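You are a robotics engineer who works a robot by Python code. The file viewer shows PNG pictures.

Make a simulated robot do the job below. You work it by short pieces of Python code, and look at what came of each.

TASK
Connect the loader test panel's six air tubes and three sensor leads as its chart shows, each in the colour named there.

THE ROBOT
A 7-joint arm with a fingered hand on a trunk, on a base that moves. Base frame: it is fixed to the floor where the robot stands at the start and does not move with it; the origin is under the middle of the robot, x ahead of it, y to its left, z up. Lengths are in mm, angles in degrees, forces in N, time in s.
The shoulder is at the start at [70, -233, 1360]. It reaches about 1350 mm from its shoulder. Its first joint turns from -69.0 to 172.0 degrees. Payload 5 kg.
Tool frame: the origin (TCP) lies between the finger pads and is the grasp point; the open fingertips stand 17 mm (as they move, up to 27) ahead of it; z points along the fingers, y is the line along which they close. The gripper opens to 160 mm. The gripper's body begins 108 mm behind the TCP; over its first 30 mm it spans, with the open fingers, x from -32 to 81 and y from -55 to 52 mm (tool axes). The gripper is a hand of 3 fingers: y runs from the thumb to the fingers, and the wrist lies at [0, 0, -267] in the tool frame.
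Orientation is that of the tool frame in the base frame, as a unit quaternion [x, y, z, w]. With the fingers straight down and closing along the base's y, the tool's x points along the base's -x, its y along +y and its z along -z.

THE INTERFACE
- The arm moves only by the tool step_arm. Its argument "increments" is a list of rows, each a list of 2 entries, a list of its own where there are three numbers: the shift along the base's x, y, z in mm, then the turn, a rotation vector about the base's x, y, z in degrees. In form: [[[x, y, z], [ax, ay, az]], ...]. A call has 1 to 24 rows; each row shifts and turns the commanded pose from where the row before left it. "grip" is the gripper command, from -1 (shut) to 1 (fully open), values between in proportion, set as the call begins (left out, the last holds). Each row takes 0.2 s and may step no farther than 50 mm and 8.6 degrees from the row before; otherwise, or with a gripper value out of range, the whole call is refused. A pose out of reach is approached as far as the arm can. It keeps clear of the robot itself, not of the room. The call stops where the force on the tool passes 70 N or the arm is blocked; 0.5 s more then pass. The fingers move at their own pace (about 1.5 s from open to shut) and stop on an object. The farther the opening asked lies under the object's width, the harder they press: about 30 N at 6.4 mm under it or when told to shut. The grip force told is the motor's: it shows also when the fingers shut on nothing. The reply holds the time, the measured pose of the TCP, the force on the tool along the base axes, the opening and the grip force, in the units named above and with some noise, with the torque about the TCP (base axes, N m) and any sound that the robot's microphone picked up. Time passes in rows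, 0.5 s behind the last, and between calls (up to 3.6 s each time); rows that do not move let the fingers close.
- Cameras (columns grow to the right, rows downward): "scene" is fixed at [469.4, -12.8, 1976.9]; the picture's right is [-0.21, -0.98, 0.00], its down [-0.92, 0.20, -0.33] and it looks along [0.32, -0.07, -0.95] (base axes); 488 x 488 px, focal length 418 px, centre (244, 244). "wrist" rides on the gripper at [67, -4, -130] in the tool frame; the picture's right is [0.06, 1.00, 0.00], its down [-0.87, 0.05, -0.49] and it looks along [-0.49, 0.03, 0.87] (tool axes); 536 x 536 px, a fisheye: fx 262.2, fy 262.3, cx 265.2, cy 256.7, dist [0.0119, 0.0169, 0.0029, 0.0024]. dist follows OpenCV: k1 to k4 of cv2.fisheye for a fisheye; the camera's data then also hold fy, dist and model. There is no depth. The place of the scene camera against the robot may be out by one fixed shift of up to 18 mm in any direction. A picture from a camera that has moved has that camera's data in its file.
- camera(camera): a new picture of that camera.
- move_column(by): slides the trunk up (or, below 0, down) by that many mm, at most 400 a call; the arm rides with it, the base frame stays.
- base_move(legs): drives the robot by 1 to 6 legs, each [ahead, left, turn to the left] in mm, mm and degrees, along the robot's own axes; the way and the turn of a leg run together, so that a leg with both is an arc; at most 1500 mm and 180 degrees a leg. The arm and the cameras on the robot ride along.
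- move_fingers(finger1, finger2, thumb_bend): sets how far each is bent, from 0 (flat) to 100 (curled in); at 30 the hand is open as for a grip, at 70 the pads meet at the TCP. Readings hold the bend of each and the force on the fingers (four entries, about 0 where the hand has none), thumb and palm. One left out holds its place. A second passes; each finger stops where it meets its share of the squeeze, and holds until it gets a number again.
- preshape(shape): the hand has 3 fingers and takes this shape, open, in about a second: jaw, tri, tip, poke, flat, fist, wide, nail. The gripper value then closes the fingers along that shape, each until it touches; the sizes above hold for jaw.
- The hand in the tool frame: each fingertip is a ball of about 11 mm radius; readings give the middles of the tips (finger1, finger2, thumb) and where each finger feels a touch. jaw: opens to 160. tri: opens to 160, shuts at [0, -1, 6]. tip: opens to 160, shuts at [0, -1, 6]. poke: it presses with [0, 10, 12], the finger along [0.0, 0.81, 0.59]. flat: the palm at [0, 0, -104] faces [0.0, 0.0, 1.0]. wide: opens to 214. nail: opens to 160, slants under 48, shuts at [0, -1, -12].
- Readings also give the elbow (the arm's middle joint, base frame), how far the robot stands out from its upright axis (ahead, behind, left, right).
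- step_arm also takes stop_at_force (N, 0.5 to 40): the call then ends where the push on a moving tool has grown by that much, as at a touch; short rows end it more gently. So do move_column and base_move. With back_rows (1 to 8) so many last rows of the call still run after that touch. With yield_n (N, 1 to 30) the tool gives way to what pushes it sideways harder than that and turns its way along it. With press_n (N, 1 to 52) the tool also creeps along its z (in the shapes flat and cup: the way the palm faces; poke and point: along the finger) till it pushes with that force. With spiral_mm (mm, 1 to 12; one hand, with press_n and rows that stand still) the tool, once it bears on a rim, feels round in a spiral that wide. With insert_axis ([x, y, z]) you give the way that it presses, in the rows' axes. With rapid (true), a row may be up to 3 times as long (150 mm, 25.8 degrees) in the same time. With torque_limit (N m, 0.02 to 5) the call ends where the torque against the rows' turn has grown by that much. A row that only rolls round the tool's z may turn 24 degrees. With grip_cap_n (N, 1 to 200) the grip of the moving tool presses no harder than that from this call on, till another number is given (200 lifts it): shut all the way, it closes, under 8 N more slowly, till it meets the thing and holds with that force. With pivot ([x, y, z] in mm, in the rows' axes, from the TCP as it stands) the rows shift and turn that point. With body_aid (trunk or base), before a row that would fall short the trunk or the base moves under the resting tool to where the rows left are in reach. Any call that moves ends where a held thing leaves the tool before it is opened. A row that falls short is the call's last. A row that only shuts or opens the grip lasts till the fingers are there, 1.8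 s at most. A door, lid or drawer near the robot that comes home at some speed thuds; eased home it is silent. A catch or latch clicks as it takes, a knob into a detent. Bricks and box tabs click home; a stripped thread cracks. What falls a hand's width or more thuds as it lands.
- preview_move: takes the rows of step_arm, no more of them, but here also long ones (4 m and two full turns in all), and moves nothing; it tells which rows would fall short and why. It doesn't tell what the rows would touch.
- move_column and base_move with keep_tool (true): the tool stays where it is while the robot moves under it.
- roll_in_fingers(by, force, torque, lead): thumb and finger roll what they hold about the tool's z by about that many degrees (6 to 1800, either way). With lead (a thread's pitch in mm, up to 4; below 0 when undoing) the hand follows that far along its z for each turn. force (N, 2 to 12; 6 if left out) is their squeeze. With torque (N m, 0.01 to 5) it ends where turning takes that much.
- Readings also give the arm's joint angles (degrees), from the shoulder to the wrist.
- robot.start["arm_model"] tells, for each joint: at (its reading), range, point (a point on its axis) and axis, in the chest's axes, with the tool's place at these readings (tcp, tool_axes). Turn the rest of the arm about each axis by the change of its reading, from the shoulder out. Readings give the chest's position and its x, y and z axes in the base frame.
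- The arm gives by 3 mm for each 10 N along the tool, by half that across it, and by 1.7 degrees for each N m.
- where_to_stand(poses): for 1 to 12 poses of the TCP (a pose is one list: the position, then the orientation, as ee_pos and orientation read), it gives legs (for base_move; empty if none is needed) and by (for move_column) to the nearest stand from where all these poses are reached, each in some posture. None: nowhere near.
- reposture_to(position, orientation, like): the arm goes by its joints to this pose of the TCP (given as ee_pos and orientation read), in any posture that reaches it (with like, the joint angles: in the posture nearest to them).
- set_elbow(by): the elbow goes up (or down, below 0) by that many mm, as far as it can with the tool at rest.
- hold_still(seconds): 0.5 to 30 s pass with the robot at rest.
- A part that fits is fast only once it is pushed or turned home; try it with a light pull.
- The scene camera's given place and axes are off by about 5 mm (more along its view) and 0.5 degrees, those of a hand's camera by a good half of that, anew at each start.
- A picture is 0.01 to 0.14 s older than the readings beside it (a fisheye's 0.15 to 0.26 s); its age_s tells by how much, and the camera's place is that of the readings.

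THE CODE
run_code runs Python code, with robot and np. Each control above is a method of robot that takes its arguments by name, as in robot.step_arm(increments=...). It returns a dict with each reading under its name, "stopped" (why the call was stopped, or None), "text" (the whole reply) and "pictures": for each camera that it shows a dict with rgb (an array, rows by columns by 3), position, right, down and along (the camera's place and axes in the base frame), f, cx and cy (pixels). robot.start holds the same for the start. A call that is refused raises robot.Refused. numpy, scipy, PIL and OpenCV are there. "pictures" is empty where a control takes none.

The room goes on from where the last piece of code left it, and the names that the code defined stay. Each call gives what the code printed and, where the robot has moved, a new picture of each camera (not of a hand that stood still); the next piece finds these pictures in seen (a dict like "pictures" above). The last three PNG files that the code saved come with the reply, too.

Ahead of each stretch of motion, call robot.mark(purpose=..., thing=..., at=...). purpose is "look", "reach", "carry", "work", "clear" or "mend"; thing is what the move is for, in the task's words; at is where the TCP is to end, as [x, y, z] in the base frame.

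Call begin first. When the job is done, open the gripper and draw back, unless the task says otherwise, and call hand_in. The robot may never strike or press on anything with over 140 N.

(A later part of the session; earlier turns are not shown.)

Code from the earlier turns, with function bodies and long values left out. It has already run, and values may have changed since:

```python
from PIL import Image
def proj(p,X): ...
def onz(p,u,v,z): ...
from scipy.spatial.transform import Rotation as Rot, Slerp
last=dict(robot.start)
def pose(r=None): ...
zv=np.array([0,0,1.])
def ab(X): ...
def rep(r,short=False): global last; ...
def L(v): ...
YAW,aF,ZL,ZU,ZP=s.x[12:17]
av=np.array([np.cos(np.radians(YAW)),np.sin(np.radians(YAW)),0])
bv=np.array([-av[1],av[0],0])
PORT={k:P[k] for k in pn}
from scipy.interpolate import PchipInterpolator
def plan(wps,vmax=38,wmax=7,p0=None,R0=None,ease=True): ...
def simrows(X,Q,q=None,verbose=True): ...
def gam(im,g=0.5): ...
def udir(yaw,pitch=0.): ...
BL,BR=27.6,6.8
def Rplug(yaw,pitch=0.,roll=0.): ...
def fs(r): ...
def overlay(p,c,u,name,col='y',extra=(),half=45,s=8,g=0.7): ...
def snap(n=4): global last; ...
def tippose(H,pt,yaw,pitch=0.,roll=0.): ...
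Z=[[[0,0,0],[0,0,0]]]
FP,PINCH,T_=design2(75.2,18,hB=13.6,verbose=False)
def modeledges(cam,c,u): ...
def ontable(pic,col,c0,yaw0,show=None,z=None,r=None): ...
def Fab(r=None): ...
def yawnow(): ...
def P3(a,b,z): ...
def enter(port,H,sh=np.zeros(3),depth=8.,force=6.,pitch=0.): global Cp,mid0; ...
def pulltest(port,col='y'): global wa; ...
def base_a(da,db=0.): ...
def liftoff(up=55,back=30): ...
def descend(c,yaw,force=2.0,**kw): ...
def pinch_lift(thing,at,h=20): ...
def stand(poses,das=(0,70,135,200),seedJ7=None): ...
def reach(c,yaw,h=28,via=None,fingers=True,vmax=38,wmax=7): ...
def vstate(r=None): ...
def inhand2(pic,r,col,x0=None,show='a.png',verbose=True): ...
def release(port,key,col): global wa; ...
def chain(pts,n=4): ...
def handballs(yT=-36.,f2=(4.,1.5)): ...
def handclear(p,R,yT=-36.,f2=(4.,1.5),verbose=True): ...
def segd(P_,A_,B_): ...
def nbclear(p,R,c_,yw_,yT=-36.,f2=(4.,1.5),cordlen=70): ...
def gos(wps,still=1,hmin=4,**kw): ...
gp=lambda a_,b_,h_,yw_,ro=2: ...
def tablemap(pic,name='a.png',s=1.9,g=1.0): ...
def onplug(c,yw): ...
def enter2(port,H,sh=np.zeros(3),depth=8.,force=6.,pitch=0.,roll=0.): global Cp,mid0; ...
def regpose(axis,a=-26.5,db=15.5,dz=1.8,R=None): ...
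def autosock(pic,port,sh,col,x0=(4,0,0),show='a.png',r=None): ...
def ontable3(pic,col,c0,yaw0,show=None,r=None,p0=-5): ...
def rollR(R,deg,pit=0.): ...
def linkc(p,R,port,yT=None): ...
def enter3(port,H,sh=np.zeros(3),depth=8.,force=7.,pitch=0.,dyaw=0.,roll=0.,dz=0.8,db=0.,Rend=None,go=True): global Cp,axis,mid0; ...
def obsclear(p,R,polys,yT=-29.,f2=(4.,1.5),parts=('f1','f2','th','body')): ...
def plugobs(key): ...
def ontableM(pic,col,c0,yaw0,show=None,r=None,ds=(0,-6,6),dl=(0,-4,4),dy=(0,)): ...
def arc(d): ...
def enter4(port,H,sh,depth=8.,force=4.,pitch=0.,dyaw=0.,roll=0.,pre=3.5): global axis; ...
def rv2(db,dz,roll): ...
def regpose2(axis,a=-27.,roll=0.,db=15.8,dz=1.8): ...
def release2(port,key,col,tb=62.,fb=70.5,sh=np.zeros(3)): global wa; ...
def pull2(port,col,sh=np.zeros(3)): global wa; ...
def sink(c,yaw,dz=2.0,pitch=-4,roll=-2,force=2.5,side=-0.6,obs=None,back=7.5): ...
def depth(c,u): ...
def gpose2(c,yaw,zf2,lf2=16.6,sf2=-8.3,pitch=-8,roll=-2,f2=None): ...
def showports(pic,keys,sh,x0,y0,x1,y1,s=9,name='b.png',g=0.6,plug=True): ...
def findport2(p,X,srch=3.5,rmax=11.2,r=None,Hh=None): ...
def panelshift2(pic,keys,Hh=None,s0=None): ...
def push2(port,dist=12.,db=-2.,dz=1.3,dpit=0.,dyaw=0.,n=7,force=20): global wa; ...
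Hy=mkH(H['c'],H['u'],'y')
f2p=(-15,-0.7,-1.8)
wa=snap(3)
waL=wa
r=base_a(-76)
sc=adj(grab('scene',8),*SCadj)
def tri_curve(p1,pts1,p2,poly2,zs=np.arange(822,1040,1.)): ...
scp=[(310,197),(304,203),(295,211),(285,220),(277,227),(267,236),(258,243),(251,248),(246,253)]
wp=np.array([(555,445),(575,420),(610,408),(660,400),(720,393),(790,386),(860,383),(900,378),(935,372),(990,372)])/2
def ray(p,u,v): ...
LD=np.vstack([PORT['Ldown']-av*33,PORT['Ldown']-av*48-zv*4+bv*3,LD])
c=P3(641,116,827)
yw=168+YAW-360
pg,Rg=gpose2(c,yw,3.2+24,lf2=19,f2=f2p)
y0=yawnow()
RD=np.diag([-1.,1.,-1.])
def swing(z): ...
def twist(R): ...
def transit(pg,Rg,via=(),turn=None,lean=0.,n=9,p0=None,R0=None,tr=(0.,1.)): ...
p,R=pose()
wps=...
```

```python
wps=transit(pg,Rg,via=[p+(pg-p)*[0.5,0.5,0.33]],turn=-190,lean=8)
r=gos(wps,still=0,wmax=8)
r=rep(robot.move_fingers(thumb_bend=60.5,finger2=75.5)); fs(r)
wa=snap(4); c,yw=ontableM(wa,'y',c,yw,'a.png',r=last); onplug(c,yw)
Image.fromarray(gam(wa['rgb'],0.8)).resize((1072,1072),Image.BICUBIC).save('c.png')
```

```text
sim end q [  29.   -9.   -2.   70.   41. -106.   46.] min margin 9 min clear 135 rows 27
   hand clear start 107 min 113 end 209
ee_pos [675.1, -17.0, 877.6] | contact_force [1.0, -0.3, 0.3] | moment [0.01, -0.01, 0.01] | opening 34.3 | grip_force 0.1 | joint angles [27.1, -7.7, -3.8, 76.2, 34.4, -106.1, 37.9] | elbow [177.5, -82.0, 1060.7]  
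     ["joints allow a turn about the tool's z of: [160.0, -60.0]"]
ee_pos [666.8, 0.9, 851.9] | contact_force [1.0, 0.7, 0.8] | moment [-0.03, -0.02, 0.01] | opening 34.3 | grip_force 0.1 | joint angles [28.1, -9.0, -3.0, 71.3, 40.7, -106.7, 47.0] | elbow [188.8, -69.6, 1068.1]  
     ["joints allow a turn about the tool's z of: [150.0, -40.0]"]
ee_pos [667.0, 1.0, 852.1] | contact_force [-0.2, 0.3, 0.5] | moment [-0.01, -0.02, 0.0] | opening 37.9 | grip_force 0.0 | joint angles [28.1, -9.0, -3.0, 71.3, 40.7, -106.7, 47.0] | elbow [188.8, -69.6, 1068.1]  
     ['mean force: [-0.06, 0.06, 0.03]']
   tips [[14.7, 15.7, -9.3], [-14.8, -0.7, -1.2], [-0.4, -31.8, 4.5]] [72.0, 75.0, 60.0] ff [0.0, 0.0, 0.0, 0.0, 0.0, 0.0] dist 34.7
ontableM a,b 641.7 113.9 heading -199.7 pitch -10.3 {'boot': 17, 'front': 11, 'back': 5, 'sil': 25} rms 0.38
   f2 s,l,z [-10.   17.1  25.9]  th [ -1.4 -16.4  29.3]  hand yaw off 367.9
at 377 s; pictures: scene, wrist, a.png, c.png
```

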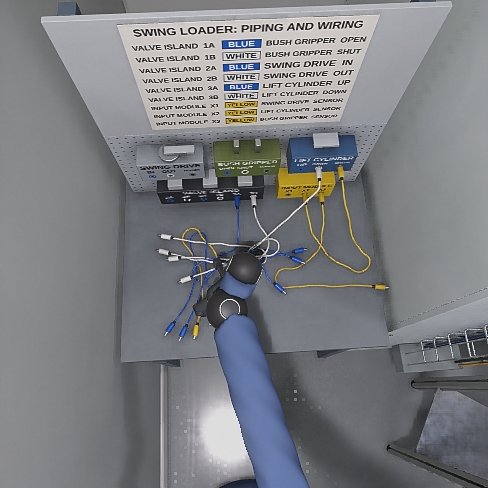

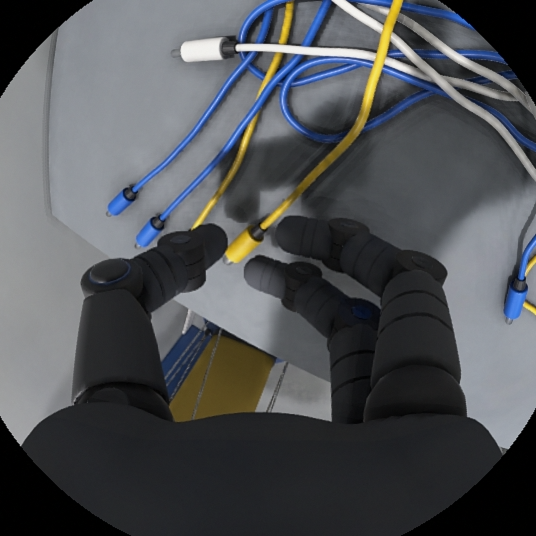

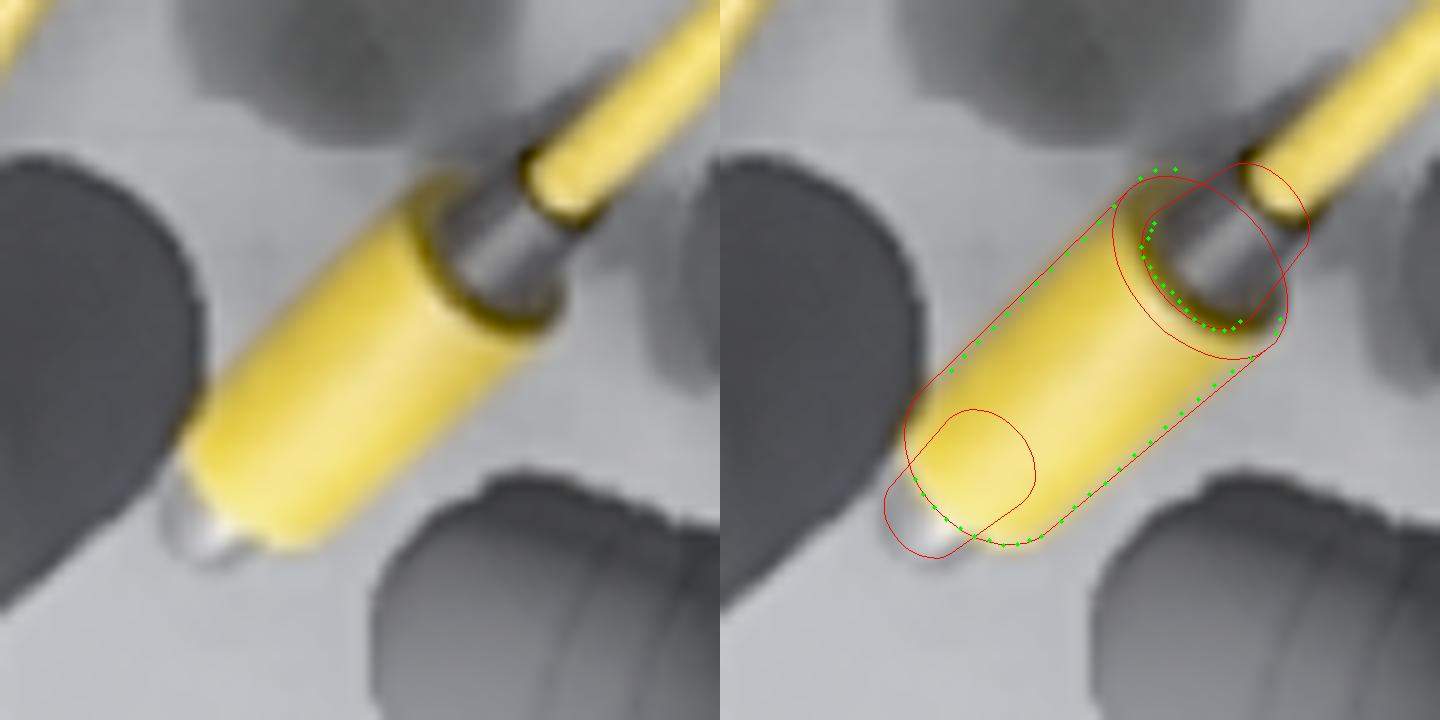

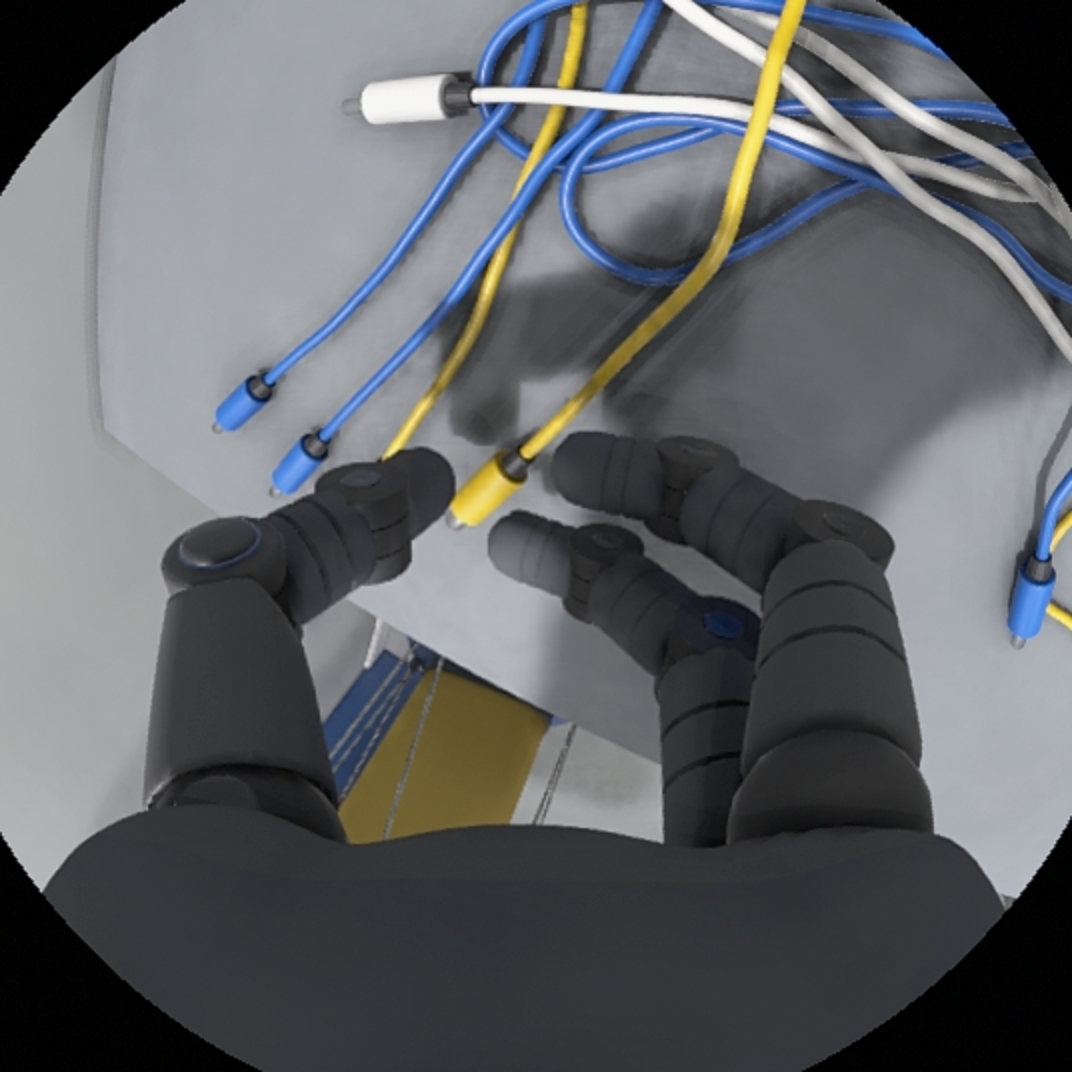

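```python
c1=c+udir(yw)*5
c2,yw2=ontableM(wa,'y',c1,yw+3,'a.png',r=last,ds=(0,),dl=(0,)); onplug(c2,yw2)
```

```text
ontableM a,b 641.7 113.9 heading -199.7 pitch -10.3 {'boot': 17, 'front': 11, 'back': 5, 'sil': 25} rms 0.38
   f2 s,l,z [-10.   17.1  25.9]  th [ -1.4 -16.4  29.3]  hand yaw off 367.9
at 377 s; pictures: a.png
```

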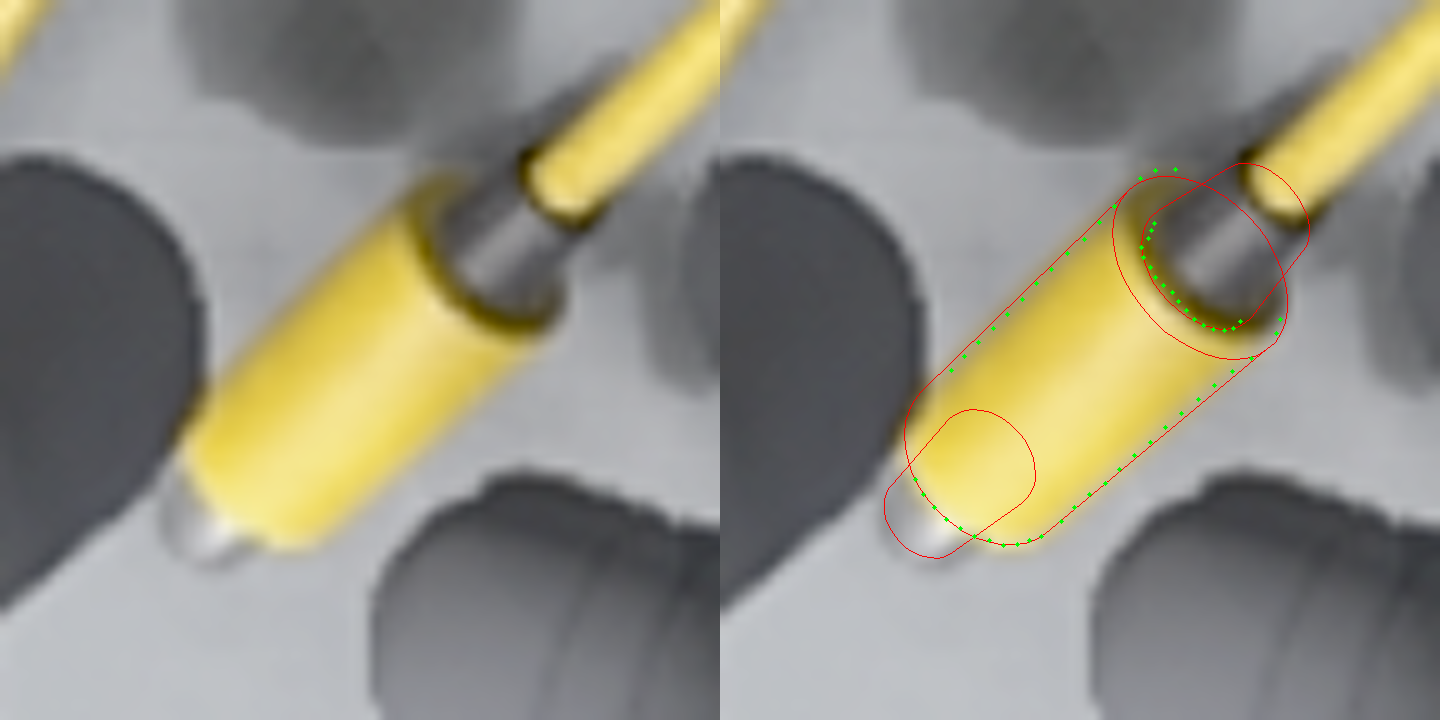

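```python
_me=modeledges
def noboot(f):
    def g(*a,**k):
        global modeledges
        modeledges=lambda cam,c,u:[e for e in _me(cam,c,u) if e[0] not in ('boot','back')]
        try: return f(*a,**k)
        finally: modeledges=_me
    return g
c3,yw3=noboot(ontableM)(wa,'y',c,yw+3,'a.png',r=last,ds=(0,),dl=(0,)); onplug(c3,yw3)
c4,yw4=noboot(ontable)(wa,'y',c,yw+3,'b.png',r=last); onplug(c4,yw4); print(ab(c4),yw4-YAW)
```

```text
ontableM a,b 641.0 114.0 heading -200.2 pitch -0.2 {'boot': 0, 'front': 11, 'back': 0, 'sil': 25} rms 0.28
   f2 s,l,z [-10.9  16.8  25.9]  th [ -2.  -16.6  29.3]  hand yaw off 368.4
ontable [ 650.73   18.74 -208.64] {'boot': 0, 'front': 11, 'back': 0, 'sil': 25} rms 0.27
   f2 s,l,z [-10.9  16.8  25.9]  th [ -2.  -16.6  29.3]  hand yaw off 368.4
(np.float64(640.9395606766991), np.float64(113.98474904926542)) -200.2104922307892
at 377 s; pictures: a.png, b.png
```

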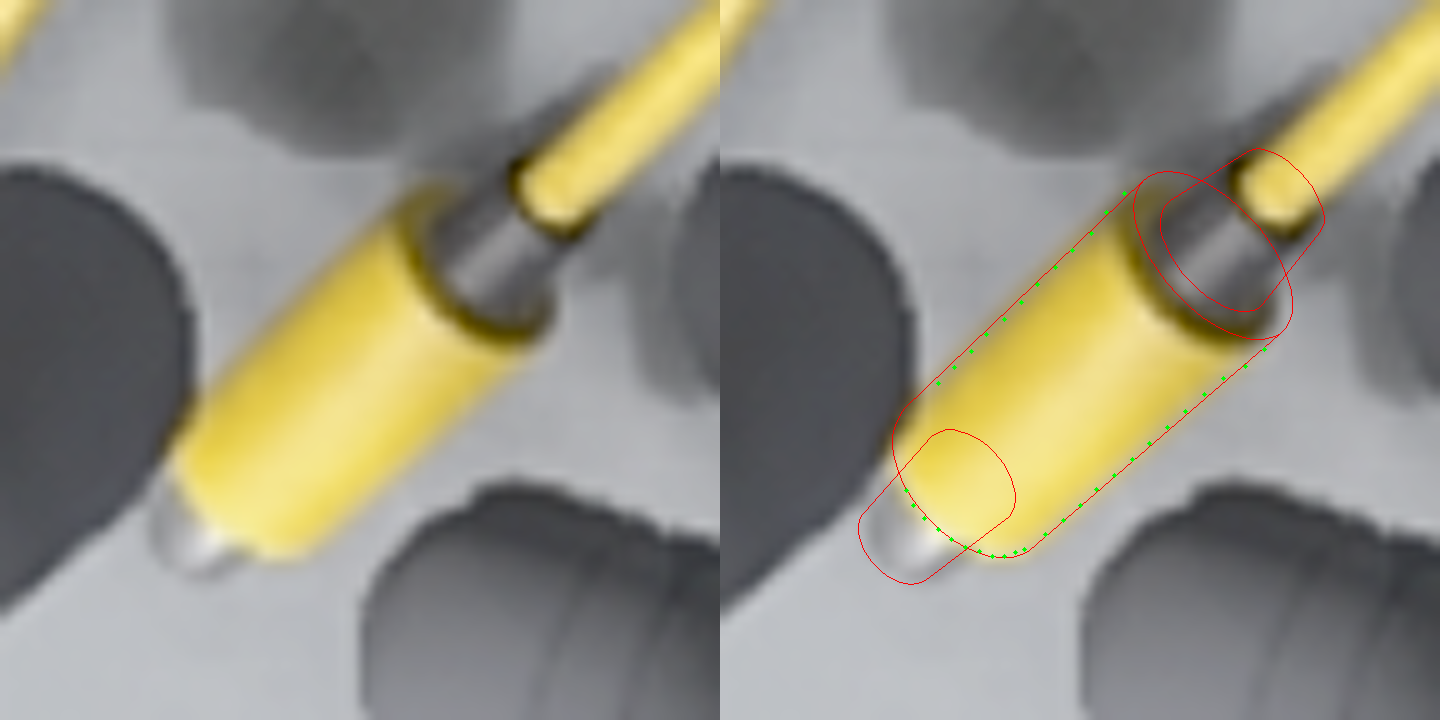

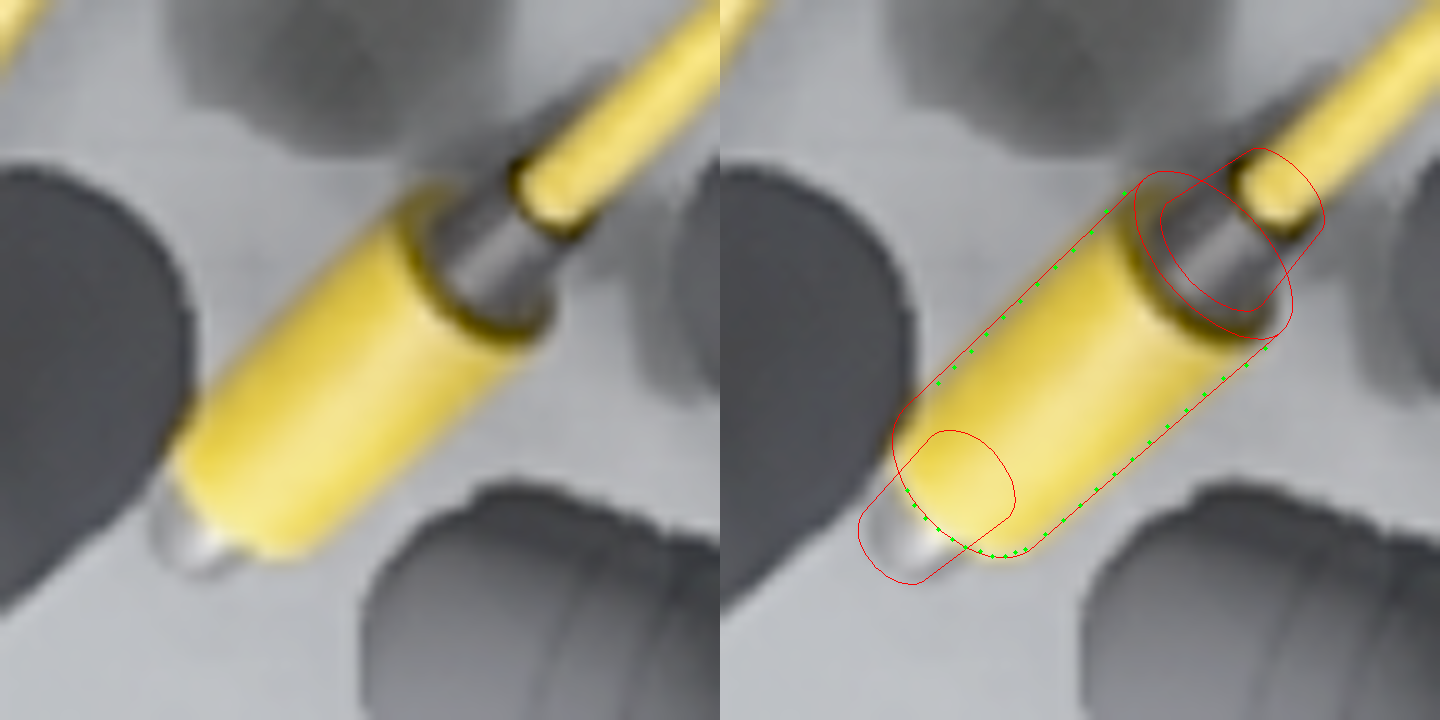

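```python
def sink2(c,yaw,zf2=3.2,lf2=17.,sf2=-8.3,pitch=-8,roll=-2,force=2.5,obs=None,lhi=1.0):
    p,R=pose(); kw=dict(sf2=sf2,pitch=pitch,roll=roll)
    wps=[gpose2(c,yaw,zf2+11,lf2+lhi,**kw),gpose2(c,yaw,zf2+3,lf2+lhi*0.7,**kw),gpose2(c,yaw,zf2,lf2,**kw)]
    rows,X,Q=plan(wps,vmax=4.2,wmax=3,ease=False)
    yT=last['fingertips'][2][1]; f2_=tuple(last['fingertips'][1][1:])
    hc=[handclear(x_,q.as_matrix(),yT,f2_,False) for x_,q in zip(X,Q)]; oc=[99] if obs is None else np.min([obsclear(x_,q.as_matrix(),obs,yT,f2_) for x_,q in zip(X,Q)],0)
    print('   box %.1f obs'%min(hc),oc)
    if min(hc)<1 or min(oc)<0: raise RuntimeError('clearance')
    t=robot.preview_move(increments=rows)['text']
    if not t.startswith('every row'): raise RuntimeError(t)
    r=rep(robot.step_arm(increments=rows+Z,stop_at_force=force)); fs(r); onplug(c,yaw); Fab(r); return r
c=(c+c4)/2; yw=(yw+yw4)/2+360
r=sink2(c,yw)
wa=snap(2); overlay(wa,c,udir(yw),'a.png','y')
if not r['stopped']:
    r=rep(robot.move_fingers(thumb_bend=64.5)); fs(r); vstate(); Fab(); onplug(c,yw)
    wa=snap(2); overlay(wa,c,udir(yw),'b.png','y')
```

```text
box 208.1 obs [99]
ee_pos [667.0, 0.6, 829.9] | contact_force [-0.6, -0.1, -0.2] | moment [-0.02, -0.01, 0.0] | opening 37.9 | grip_force 0.1 | joint angles [27.0, -10.7, -0.3, 70.8, 43.9, -102.2, 49.5] | elbow [175.7, -58.5, 1066.9]  
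     ["joints allow a turn about the tool's z of: [150.0, -10.0]"]
   tips [[14.7, 15.7, -9.3], [-14.8, -0.7, -1.2], [-0.4, -31.8, 4.5]] [72.0, 75.0, 60.0] ff [0.0, 0.0, 0.0, 0.0, 0.0, 0.0] dist 34.7
   f2 s,l,z [-9.8 15.7  4.7]  th [ -6.  -18.6   8.4]  hand yaw off -0.2
   F mean a,b,z [-0.6 -0.2 -0.2] now [-0.6 -0.2 -0.2]
ee_pos [667.2, 0.7, 830.2] | contact_force [-0.3, -0.3, 1.7] | moment [-0.01, 0.04, 0.0] | opening 30.4 | grip_force 10.3 | joint angles [27.1, -10.7, -0.3, 70.8, 43.9, -102.2, 49.6] | elbow [175.7, -58.5, 1066.9]  
     ['mean force: [-0.14, 0.22, 1.35]', 'touch: [-, [-11.5, -2.8, 4.5], [-4.5, -16.0, 5.9]]']
   tips [[14.7, 15.7, -9.3], [-15.3, 2.0, -0.2], [0.4, -24.0, 4.2]] [72.0, 74.0, 64.0] ff [0.0, 11.7, 0.1, 0.0, 9.5, 0.0] dist 30.7
   dist 30.7  f2 touch offset [ 3.8 -4.8  4.7] 7.7  thumb offset [-4.9  8.   1.7]
   F mean a,b,z [-0.2  0.2  1.4] now [-0.3 -0.3  1.7]
   f2 s,l,z [-10.6  17.7   3.2]  th [-10.6 -12.8   6.6]  hand yaw off -0.2
at 380 s; pictures: scene, wrist, a.png, b.png
```

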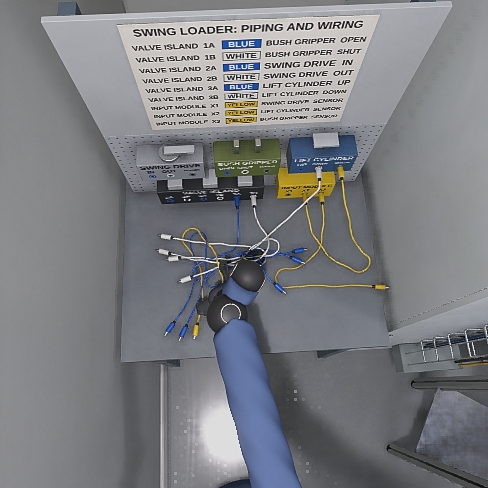

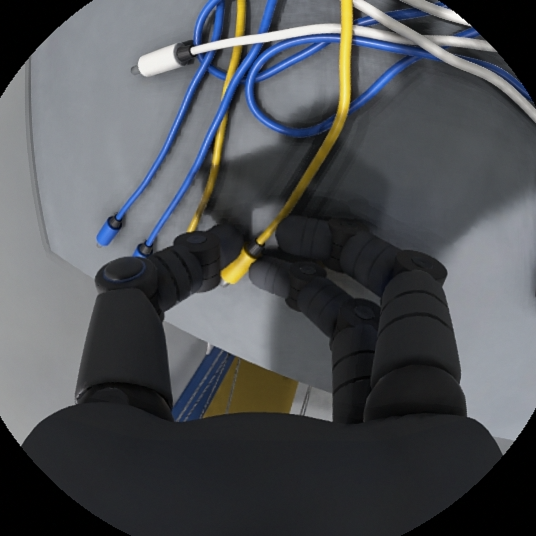

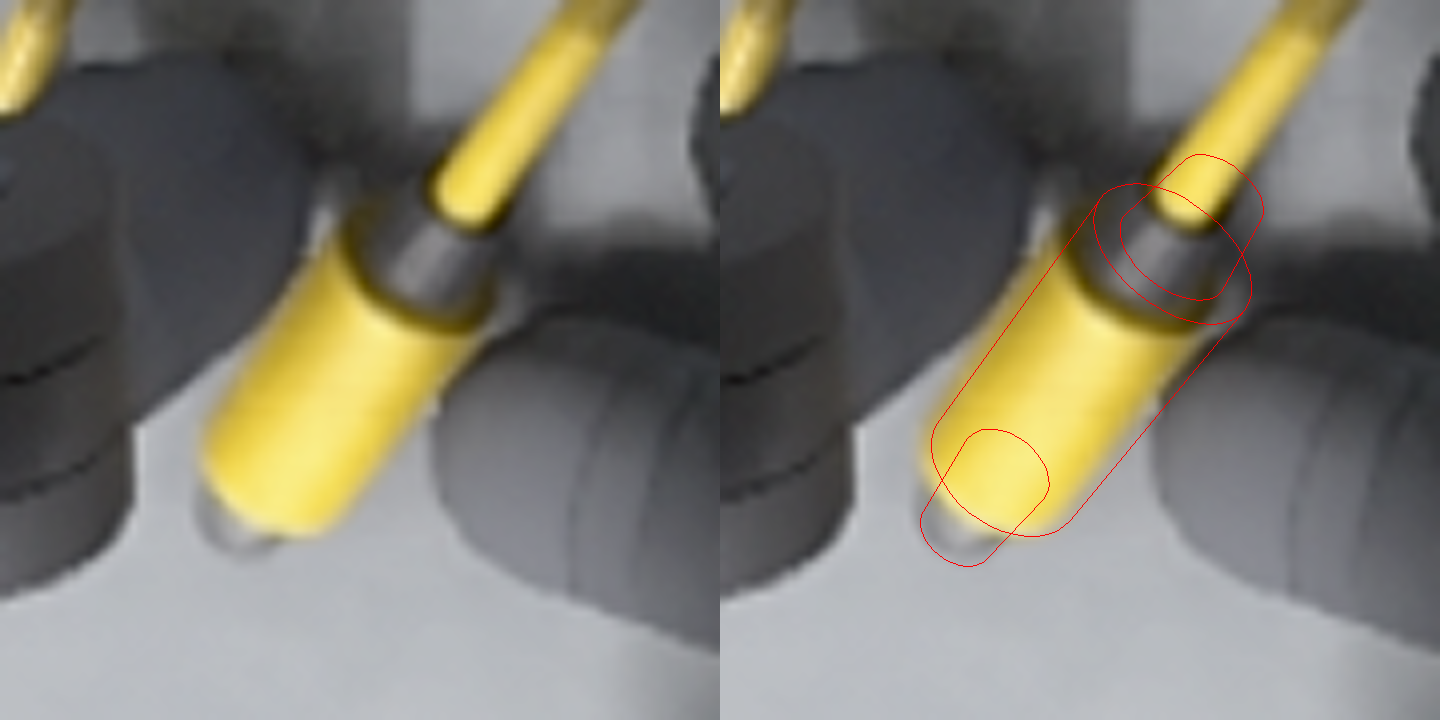

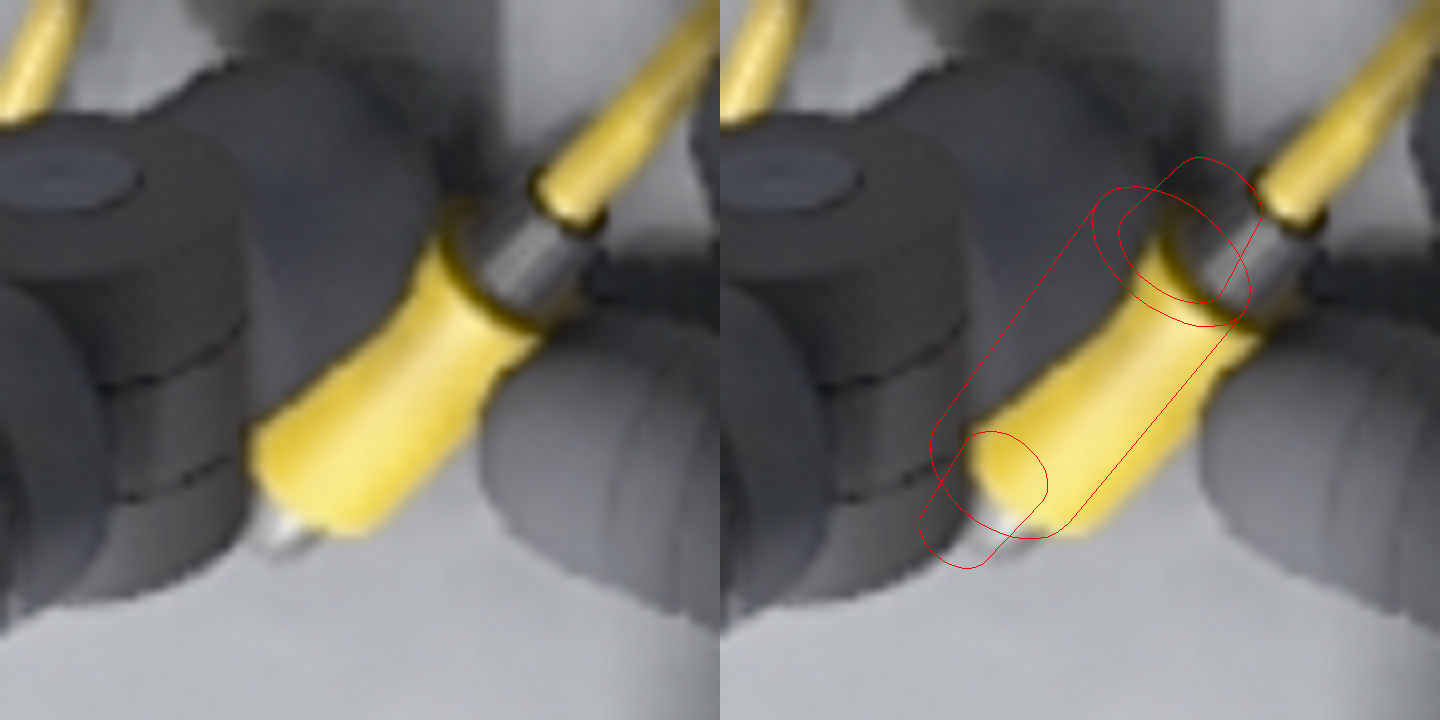

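```python
wa=snap(4); ch_,uh,x=inhand2(wa,last,'y'); depth(ch_,uh)
p,R=pose(); cw=p+R@ch_; uw=R@uh; print(ab(cw),cw[2],np.degrees(np.arcsin(uw[2])),np.degrees(np.arctan2(uw[1],uw[0])))
ch2,uh2,x2=noboot(inhand2)(wa,last,'y',show='b.png'); depth(ch2,uh2)
```

```text
inhand c [-15.93 -13.54   9.51] phi,tilt [32.14 15.5 ] sd [1.4  0.2  2.1  0.58 1.14] dT 17.8 d2 14.6 dM 1.9 s_T -23.2 s_2 -24.9 tip [-36.16 -26.25  16.13] {'boot': 15, 'front': 17, 'back': 0, 'sil': 8} rms 0.47
   plug below line of balls 5.2; thumb->plug dz_tool 2.8
(np.float64(640.8741888875384), np.float64(110.89008972697178)) 824.9143843700962 -4.196527512268537 148.21611742626354
inhand c [-30.92 -18.06  25.35] phi,tilt [21.67 37.61] sd [2.6  0.69 3.11 1.46 2.54] dT 17.1 d2 14.6 dM 1.1 s_T -48.0 s_2 -46.8 tip [-49.17 -25.32  40.49] {'boot': 0, 'front': 17, 'back': 0, 'sil': 21} rms 0.53
   plug below line of balls 4.0; thumb->plug dz_tool 0.3
at 380 s; pictures: a.png, b.png
```

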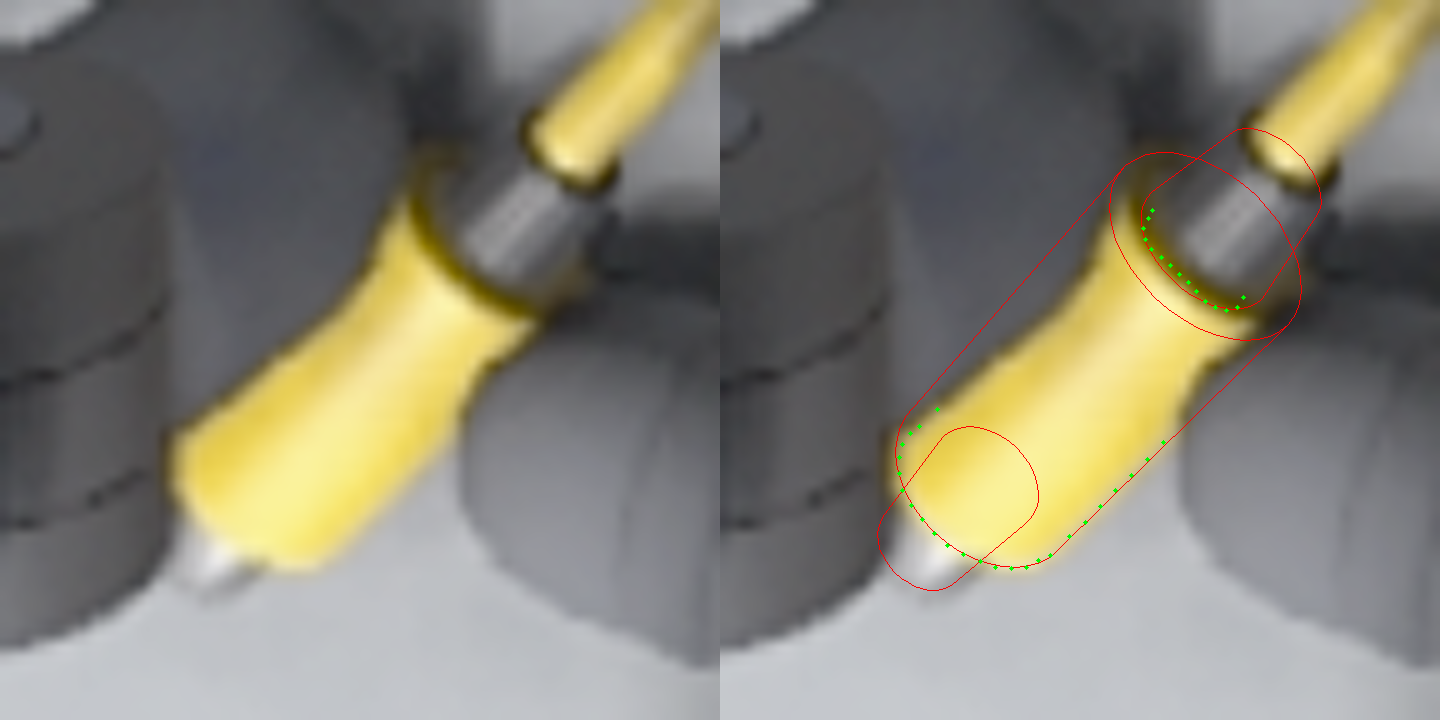

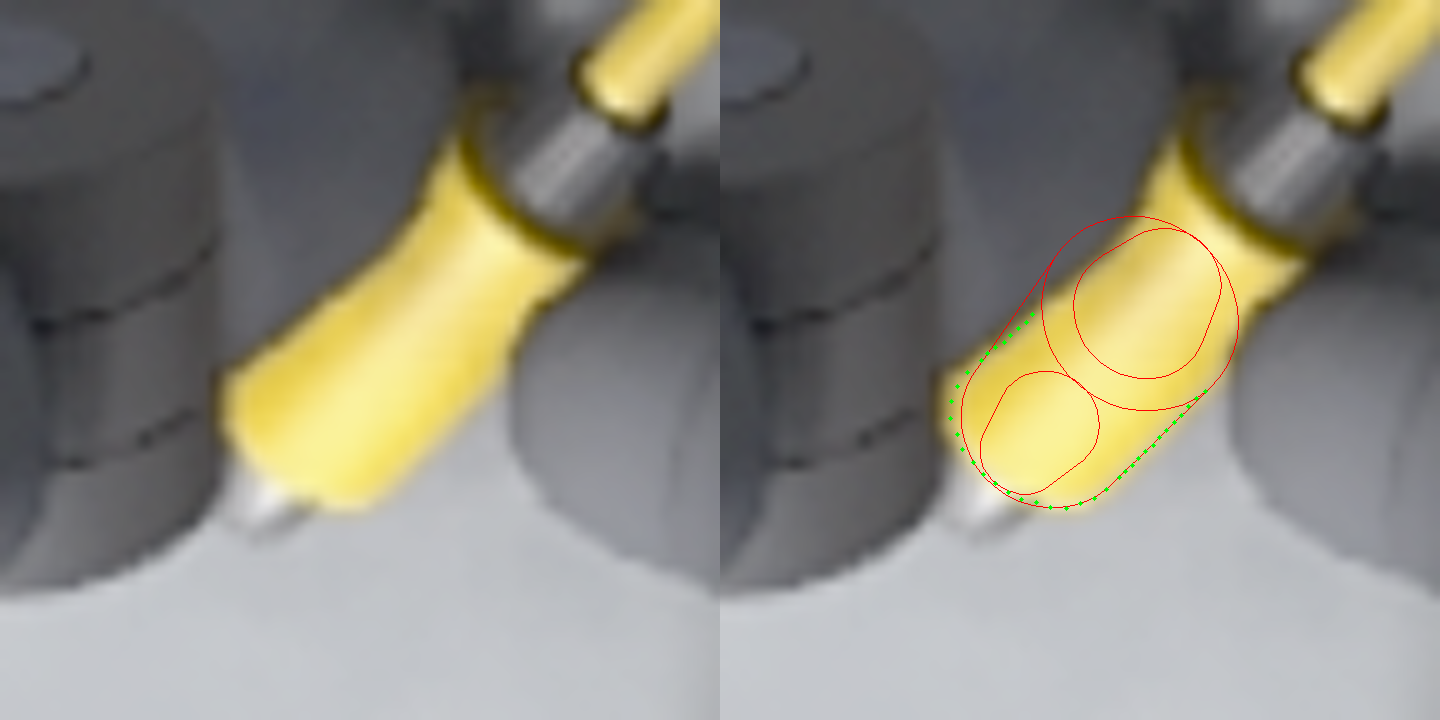

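```python
def darkrear(f):
    def g(*a,**k):
        global modeledges
        modeledges=lambda cam,c,u:[(e if e[0]!='boot' else ('boot',e[1],e[2],BR-0.4)) for e in _me(cam,c,u) if e[0]!='back' and not(e[0]=='boot' and abs(e[1])>1.1)]
        try: return f(*a,**k)
        finally: modeledges=_me
    return g
ch_,uh,x=darkrear(inhand2)(wa,last,'y',x0=x); depth(ch_,uh)
robot.mark(purpose='carry',thing='yellow sensor lead to X1',at=L(tippose(Hy,PORT['X1']+av*11,YAW,3,-15)[0]))
p,R=pose()
r=rep(robot.step_arm(increments=[[[0,0,4],[0,0,0]],[[0,0,6],[0,0,0]],[[0,0,6],[0,0,0]]])); fs(r); vstate()
r=rep(robot.move_fingers(thumb_bend=68)); fs(r); vstate()
wa=snap(4); ch_,uh,x=darkrear(inhand2)(wa,last,'y',x0=x,show='b.png'); depth(ch_,uh)
```

```text
inhand c [-14.58 -13.12   8.2 ] phi,tilt [33.51 11.93] sd [1.15 0.19 1.7  0.78 0.95] dT 17.5 d2 14.6 dM 1.5 s_T -21.0 s_2 -23.1 tip [-34.81 -26.51  13.32] {'boot': 11, 'front': 17, 'back': 0, 'sil': 7} rms 0.53
   plug below line of balls 4.8; thumb->plug dz_tool 2.5
ee_pos [664.4, 0.6, 845.7] | contact_force [-0.8, 0.4, -0.9] | moment [0.0, 0.01, 0.01] | opening 30.4 | grip_force 9.0 | joint angles [27.0, -9.8, -1.9, 72.5, 44.2, -104.2, 50.5] | elbow [176.0, -58.8, 1064.9]  
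     ['touch: [-, [-10.9, -4.4, 3.7], [-5.0, -16.3, 6.8]]', "joints allow a turn about the tool's z of: [150.0, -20.0]"]
   tips [[14.7, 15.7, -9.3], [-14.9, 1.0, 1.3], [0.4, -24.0, 4.2]] [72.0, 74.0, 64.0] ff [0.0, 9.4, 0.1, 0.1, 9.0, 0.0] dist 29.5
   dist 29.5  f2 touch offset [ 4.  -5.4  2.4] 7.1  thumb offset [-5.4  7.7  2.6]
ee_pos [664.5, 0.9, 846.1] | contact_force [0.4, 0.3, 0.0] | moment [0.02, 0.05, 0.01] | opening 30.2 | grip_force 4.1 | joint angles [27.0, -9.9, -1.9, 72.5, 44.2, -104.3, 50.5] | elbow [178.1, -62.0, 1063.1]  
     ['mean force: [-0.17, 0.16, -0.26]', 'touch: [-, [-9.6, -8.5, 3.6], [-2.7, -18.6, 5.5]]']
   tips [[14.7, 16.4, -8.9], [-14.7, -2.4, -1.3], [0.6, -23.6, 3.9]] [71.0, 76.0, 63.0] ff [0.0, 4.5, 0.0, 0.0, 4.2, 0.0] dist 26.7
   dist 26.7  f2 touch offset [ 5.1 -6.1  4.9] 9.3  thumb offset [-3.3  5.   1.6]
inhand c [-13.75 -14.86  11.01] phi,tilt [27.61 16.94] sd [1.26 0.28 1.93 1.25 0.96] dT 15.0 d2 15.4 dM 4.7 s_T -24.2 s_2 -22.1 tip [-34.77 -25.85  18.24] {'boot': 7, 'front': 14, 'back': 0, 'sil': 2} rms 0.50
   plug below line of balls 7.4; thumb->plug dz_tool 4.1
at 382 s; pictures: scene, wrist, a.png, b.png
```

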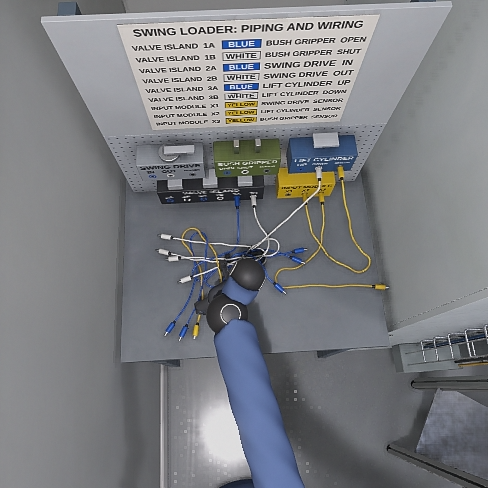

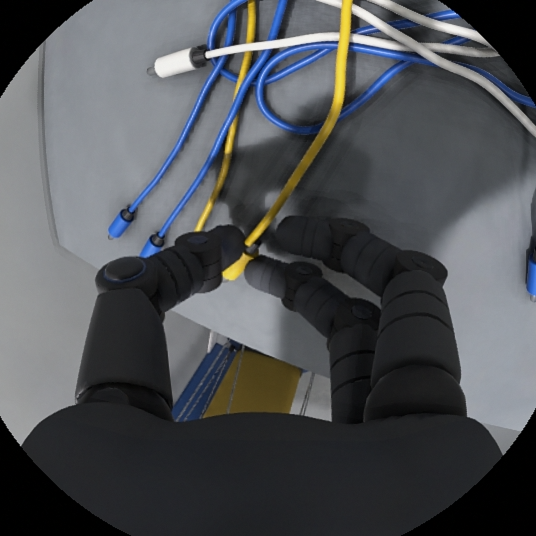

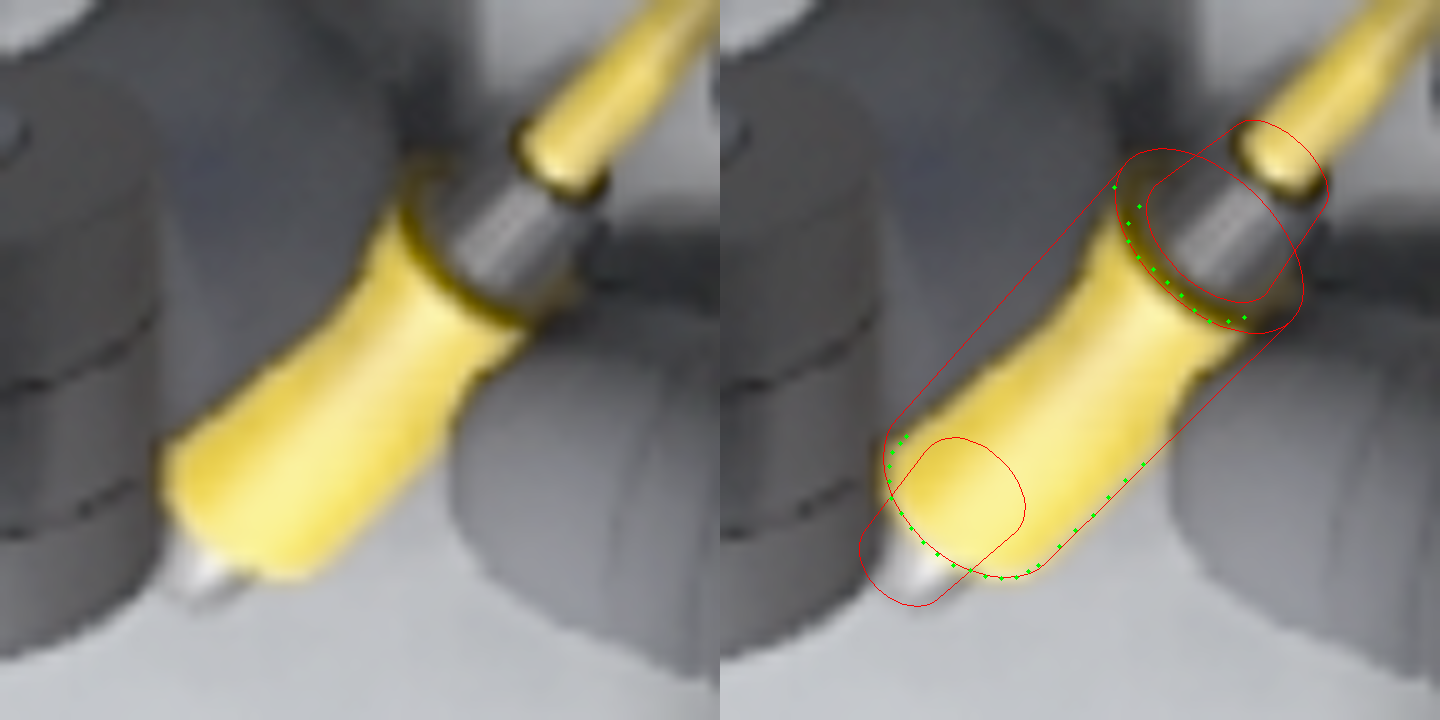

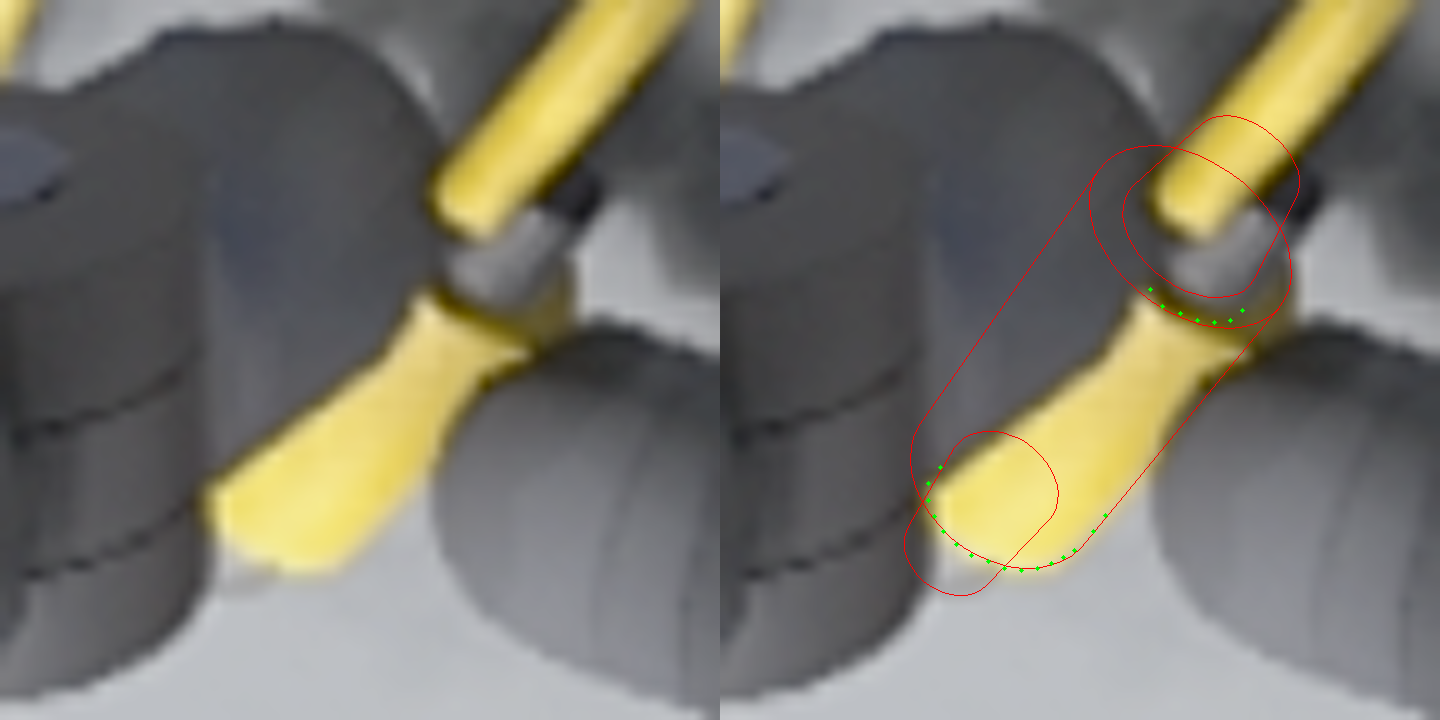

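```python
robot.mark(purpose='mend',thing='grip on the yellow plug',at=L(pose()[0]-zv*17))
r=rep(robot.step_arm(increments=[[[0,0,-4],[0,0,0]],[[0,0,-4],[0,0,0]],[[0,0,-3.5],[0,0,0]],[[0,0,-2],[0,0,0]]],stop_at_force=3)); fs(r); vstate(); Fab()
r=rep(robot.move_fingers(thumb_bend=61,finger2=75.5)); fs(r)
wa=snap(4); p,R=pose(); c0=p+R@ch_; c,yw=darkrear(ontableM)(wa,'y',np.r_[c0[:2],827],yw,'a.png',r=last,ds=(0,3),dl=(0,-2,2)); onplug(c,yw)
```

```text
ee_pos [665.9, 1.3, 835.9] | contact_force [0.6, -0.9, 1.3] | moment [0.02, 0.04, 0.0] | opening 22.9 | grip_force 9.6 | joint angles [26.9, -10.4, -0.8, 71.5, 44.0, -102.9, 49.9] | elbow [173.7, -59.0, 1062.6] | STOP stopped in row 4: the force on the tool changed by as much as was asked; the commanded pose now lies on the row's line, as far along as the tool got
     ['touch: [-, [-9.7, -0.8, 9.9], [-2.5, -10.0, 6.9]]', "joints allow a turn about the tool's z of: [150.0, -10.0]", "stopped in row 4: the force on the tool changed by as much as was asked; the commanded pose now lies on the row's line, as far along as the tool got"]
   tips [[14.7, 16.4, -8.9], [-15.3, 3.6, 2.6], [0.2, -14.5, 5.4]] [71.0, 73.0, 68.0] ff [0.1, 10.3, 0.0, 0.0, 9.5, 0.0] dist 24.0
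   dist 24.0  f2 touch offset [ 5.6 -4.4  7.3] 10.2  thumb offset [-2.7  4.5  1.5]
   F mean a,b,z [ 0.7 -0.8  1.3] now [ 0.7 -0.8  1.3]
ee_pos [663.8, -0.3, 835.6] | contact_force [0.5, -1.0, -0.5] | moment [0.01, -0.01, 0.02] | opening 41.5 | grip_force 0.2 | joint angles [26.9, -10.5, -0.8, 71.5, 44.0, -102.8, 49.8] | elbow [173.7, -61.4, 1064.9]  
     ['mean force: [-0.18, 0.22, 0.32]']
   tips [[14.7, 16.4, -8.9], [-14.6, -1.0, -2.7], [0.0, -36.2, 2.8]] [71.0, 75.0, 45.0] ff [0.1, 0.0, 0.0, 0.0, 0.1, 0.0] dist 38.5
ontableM a,b 639.1 120.5 heading 164.1 pitch -4.7 {'boot': 11, 'front': 17, 'back': 0, 'sil': 18} rms 0.38
   f2 s,l,z [-10.7  23.    9.7]  th [ -7.6 -15.1  14.8]  hand yaw off -4.1
at 385 s; pictures: scene, wrist, a.png
```

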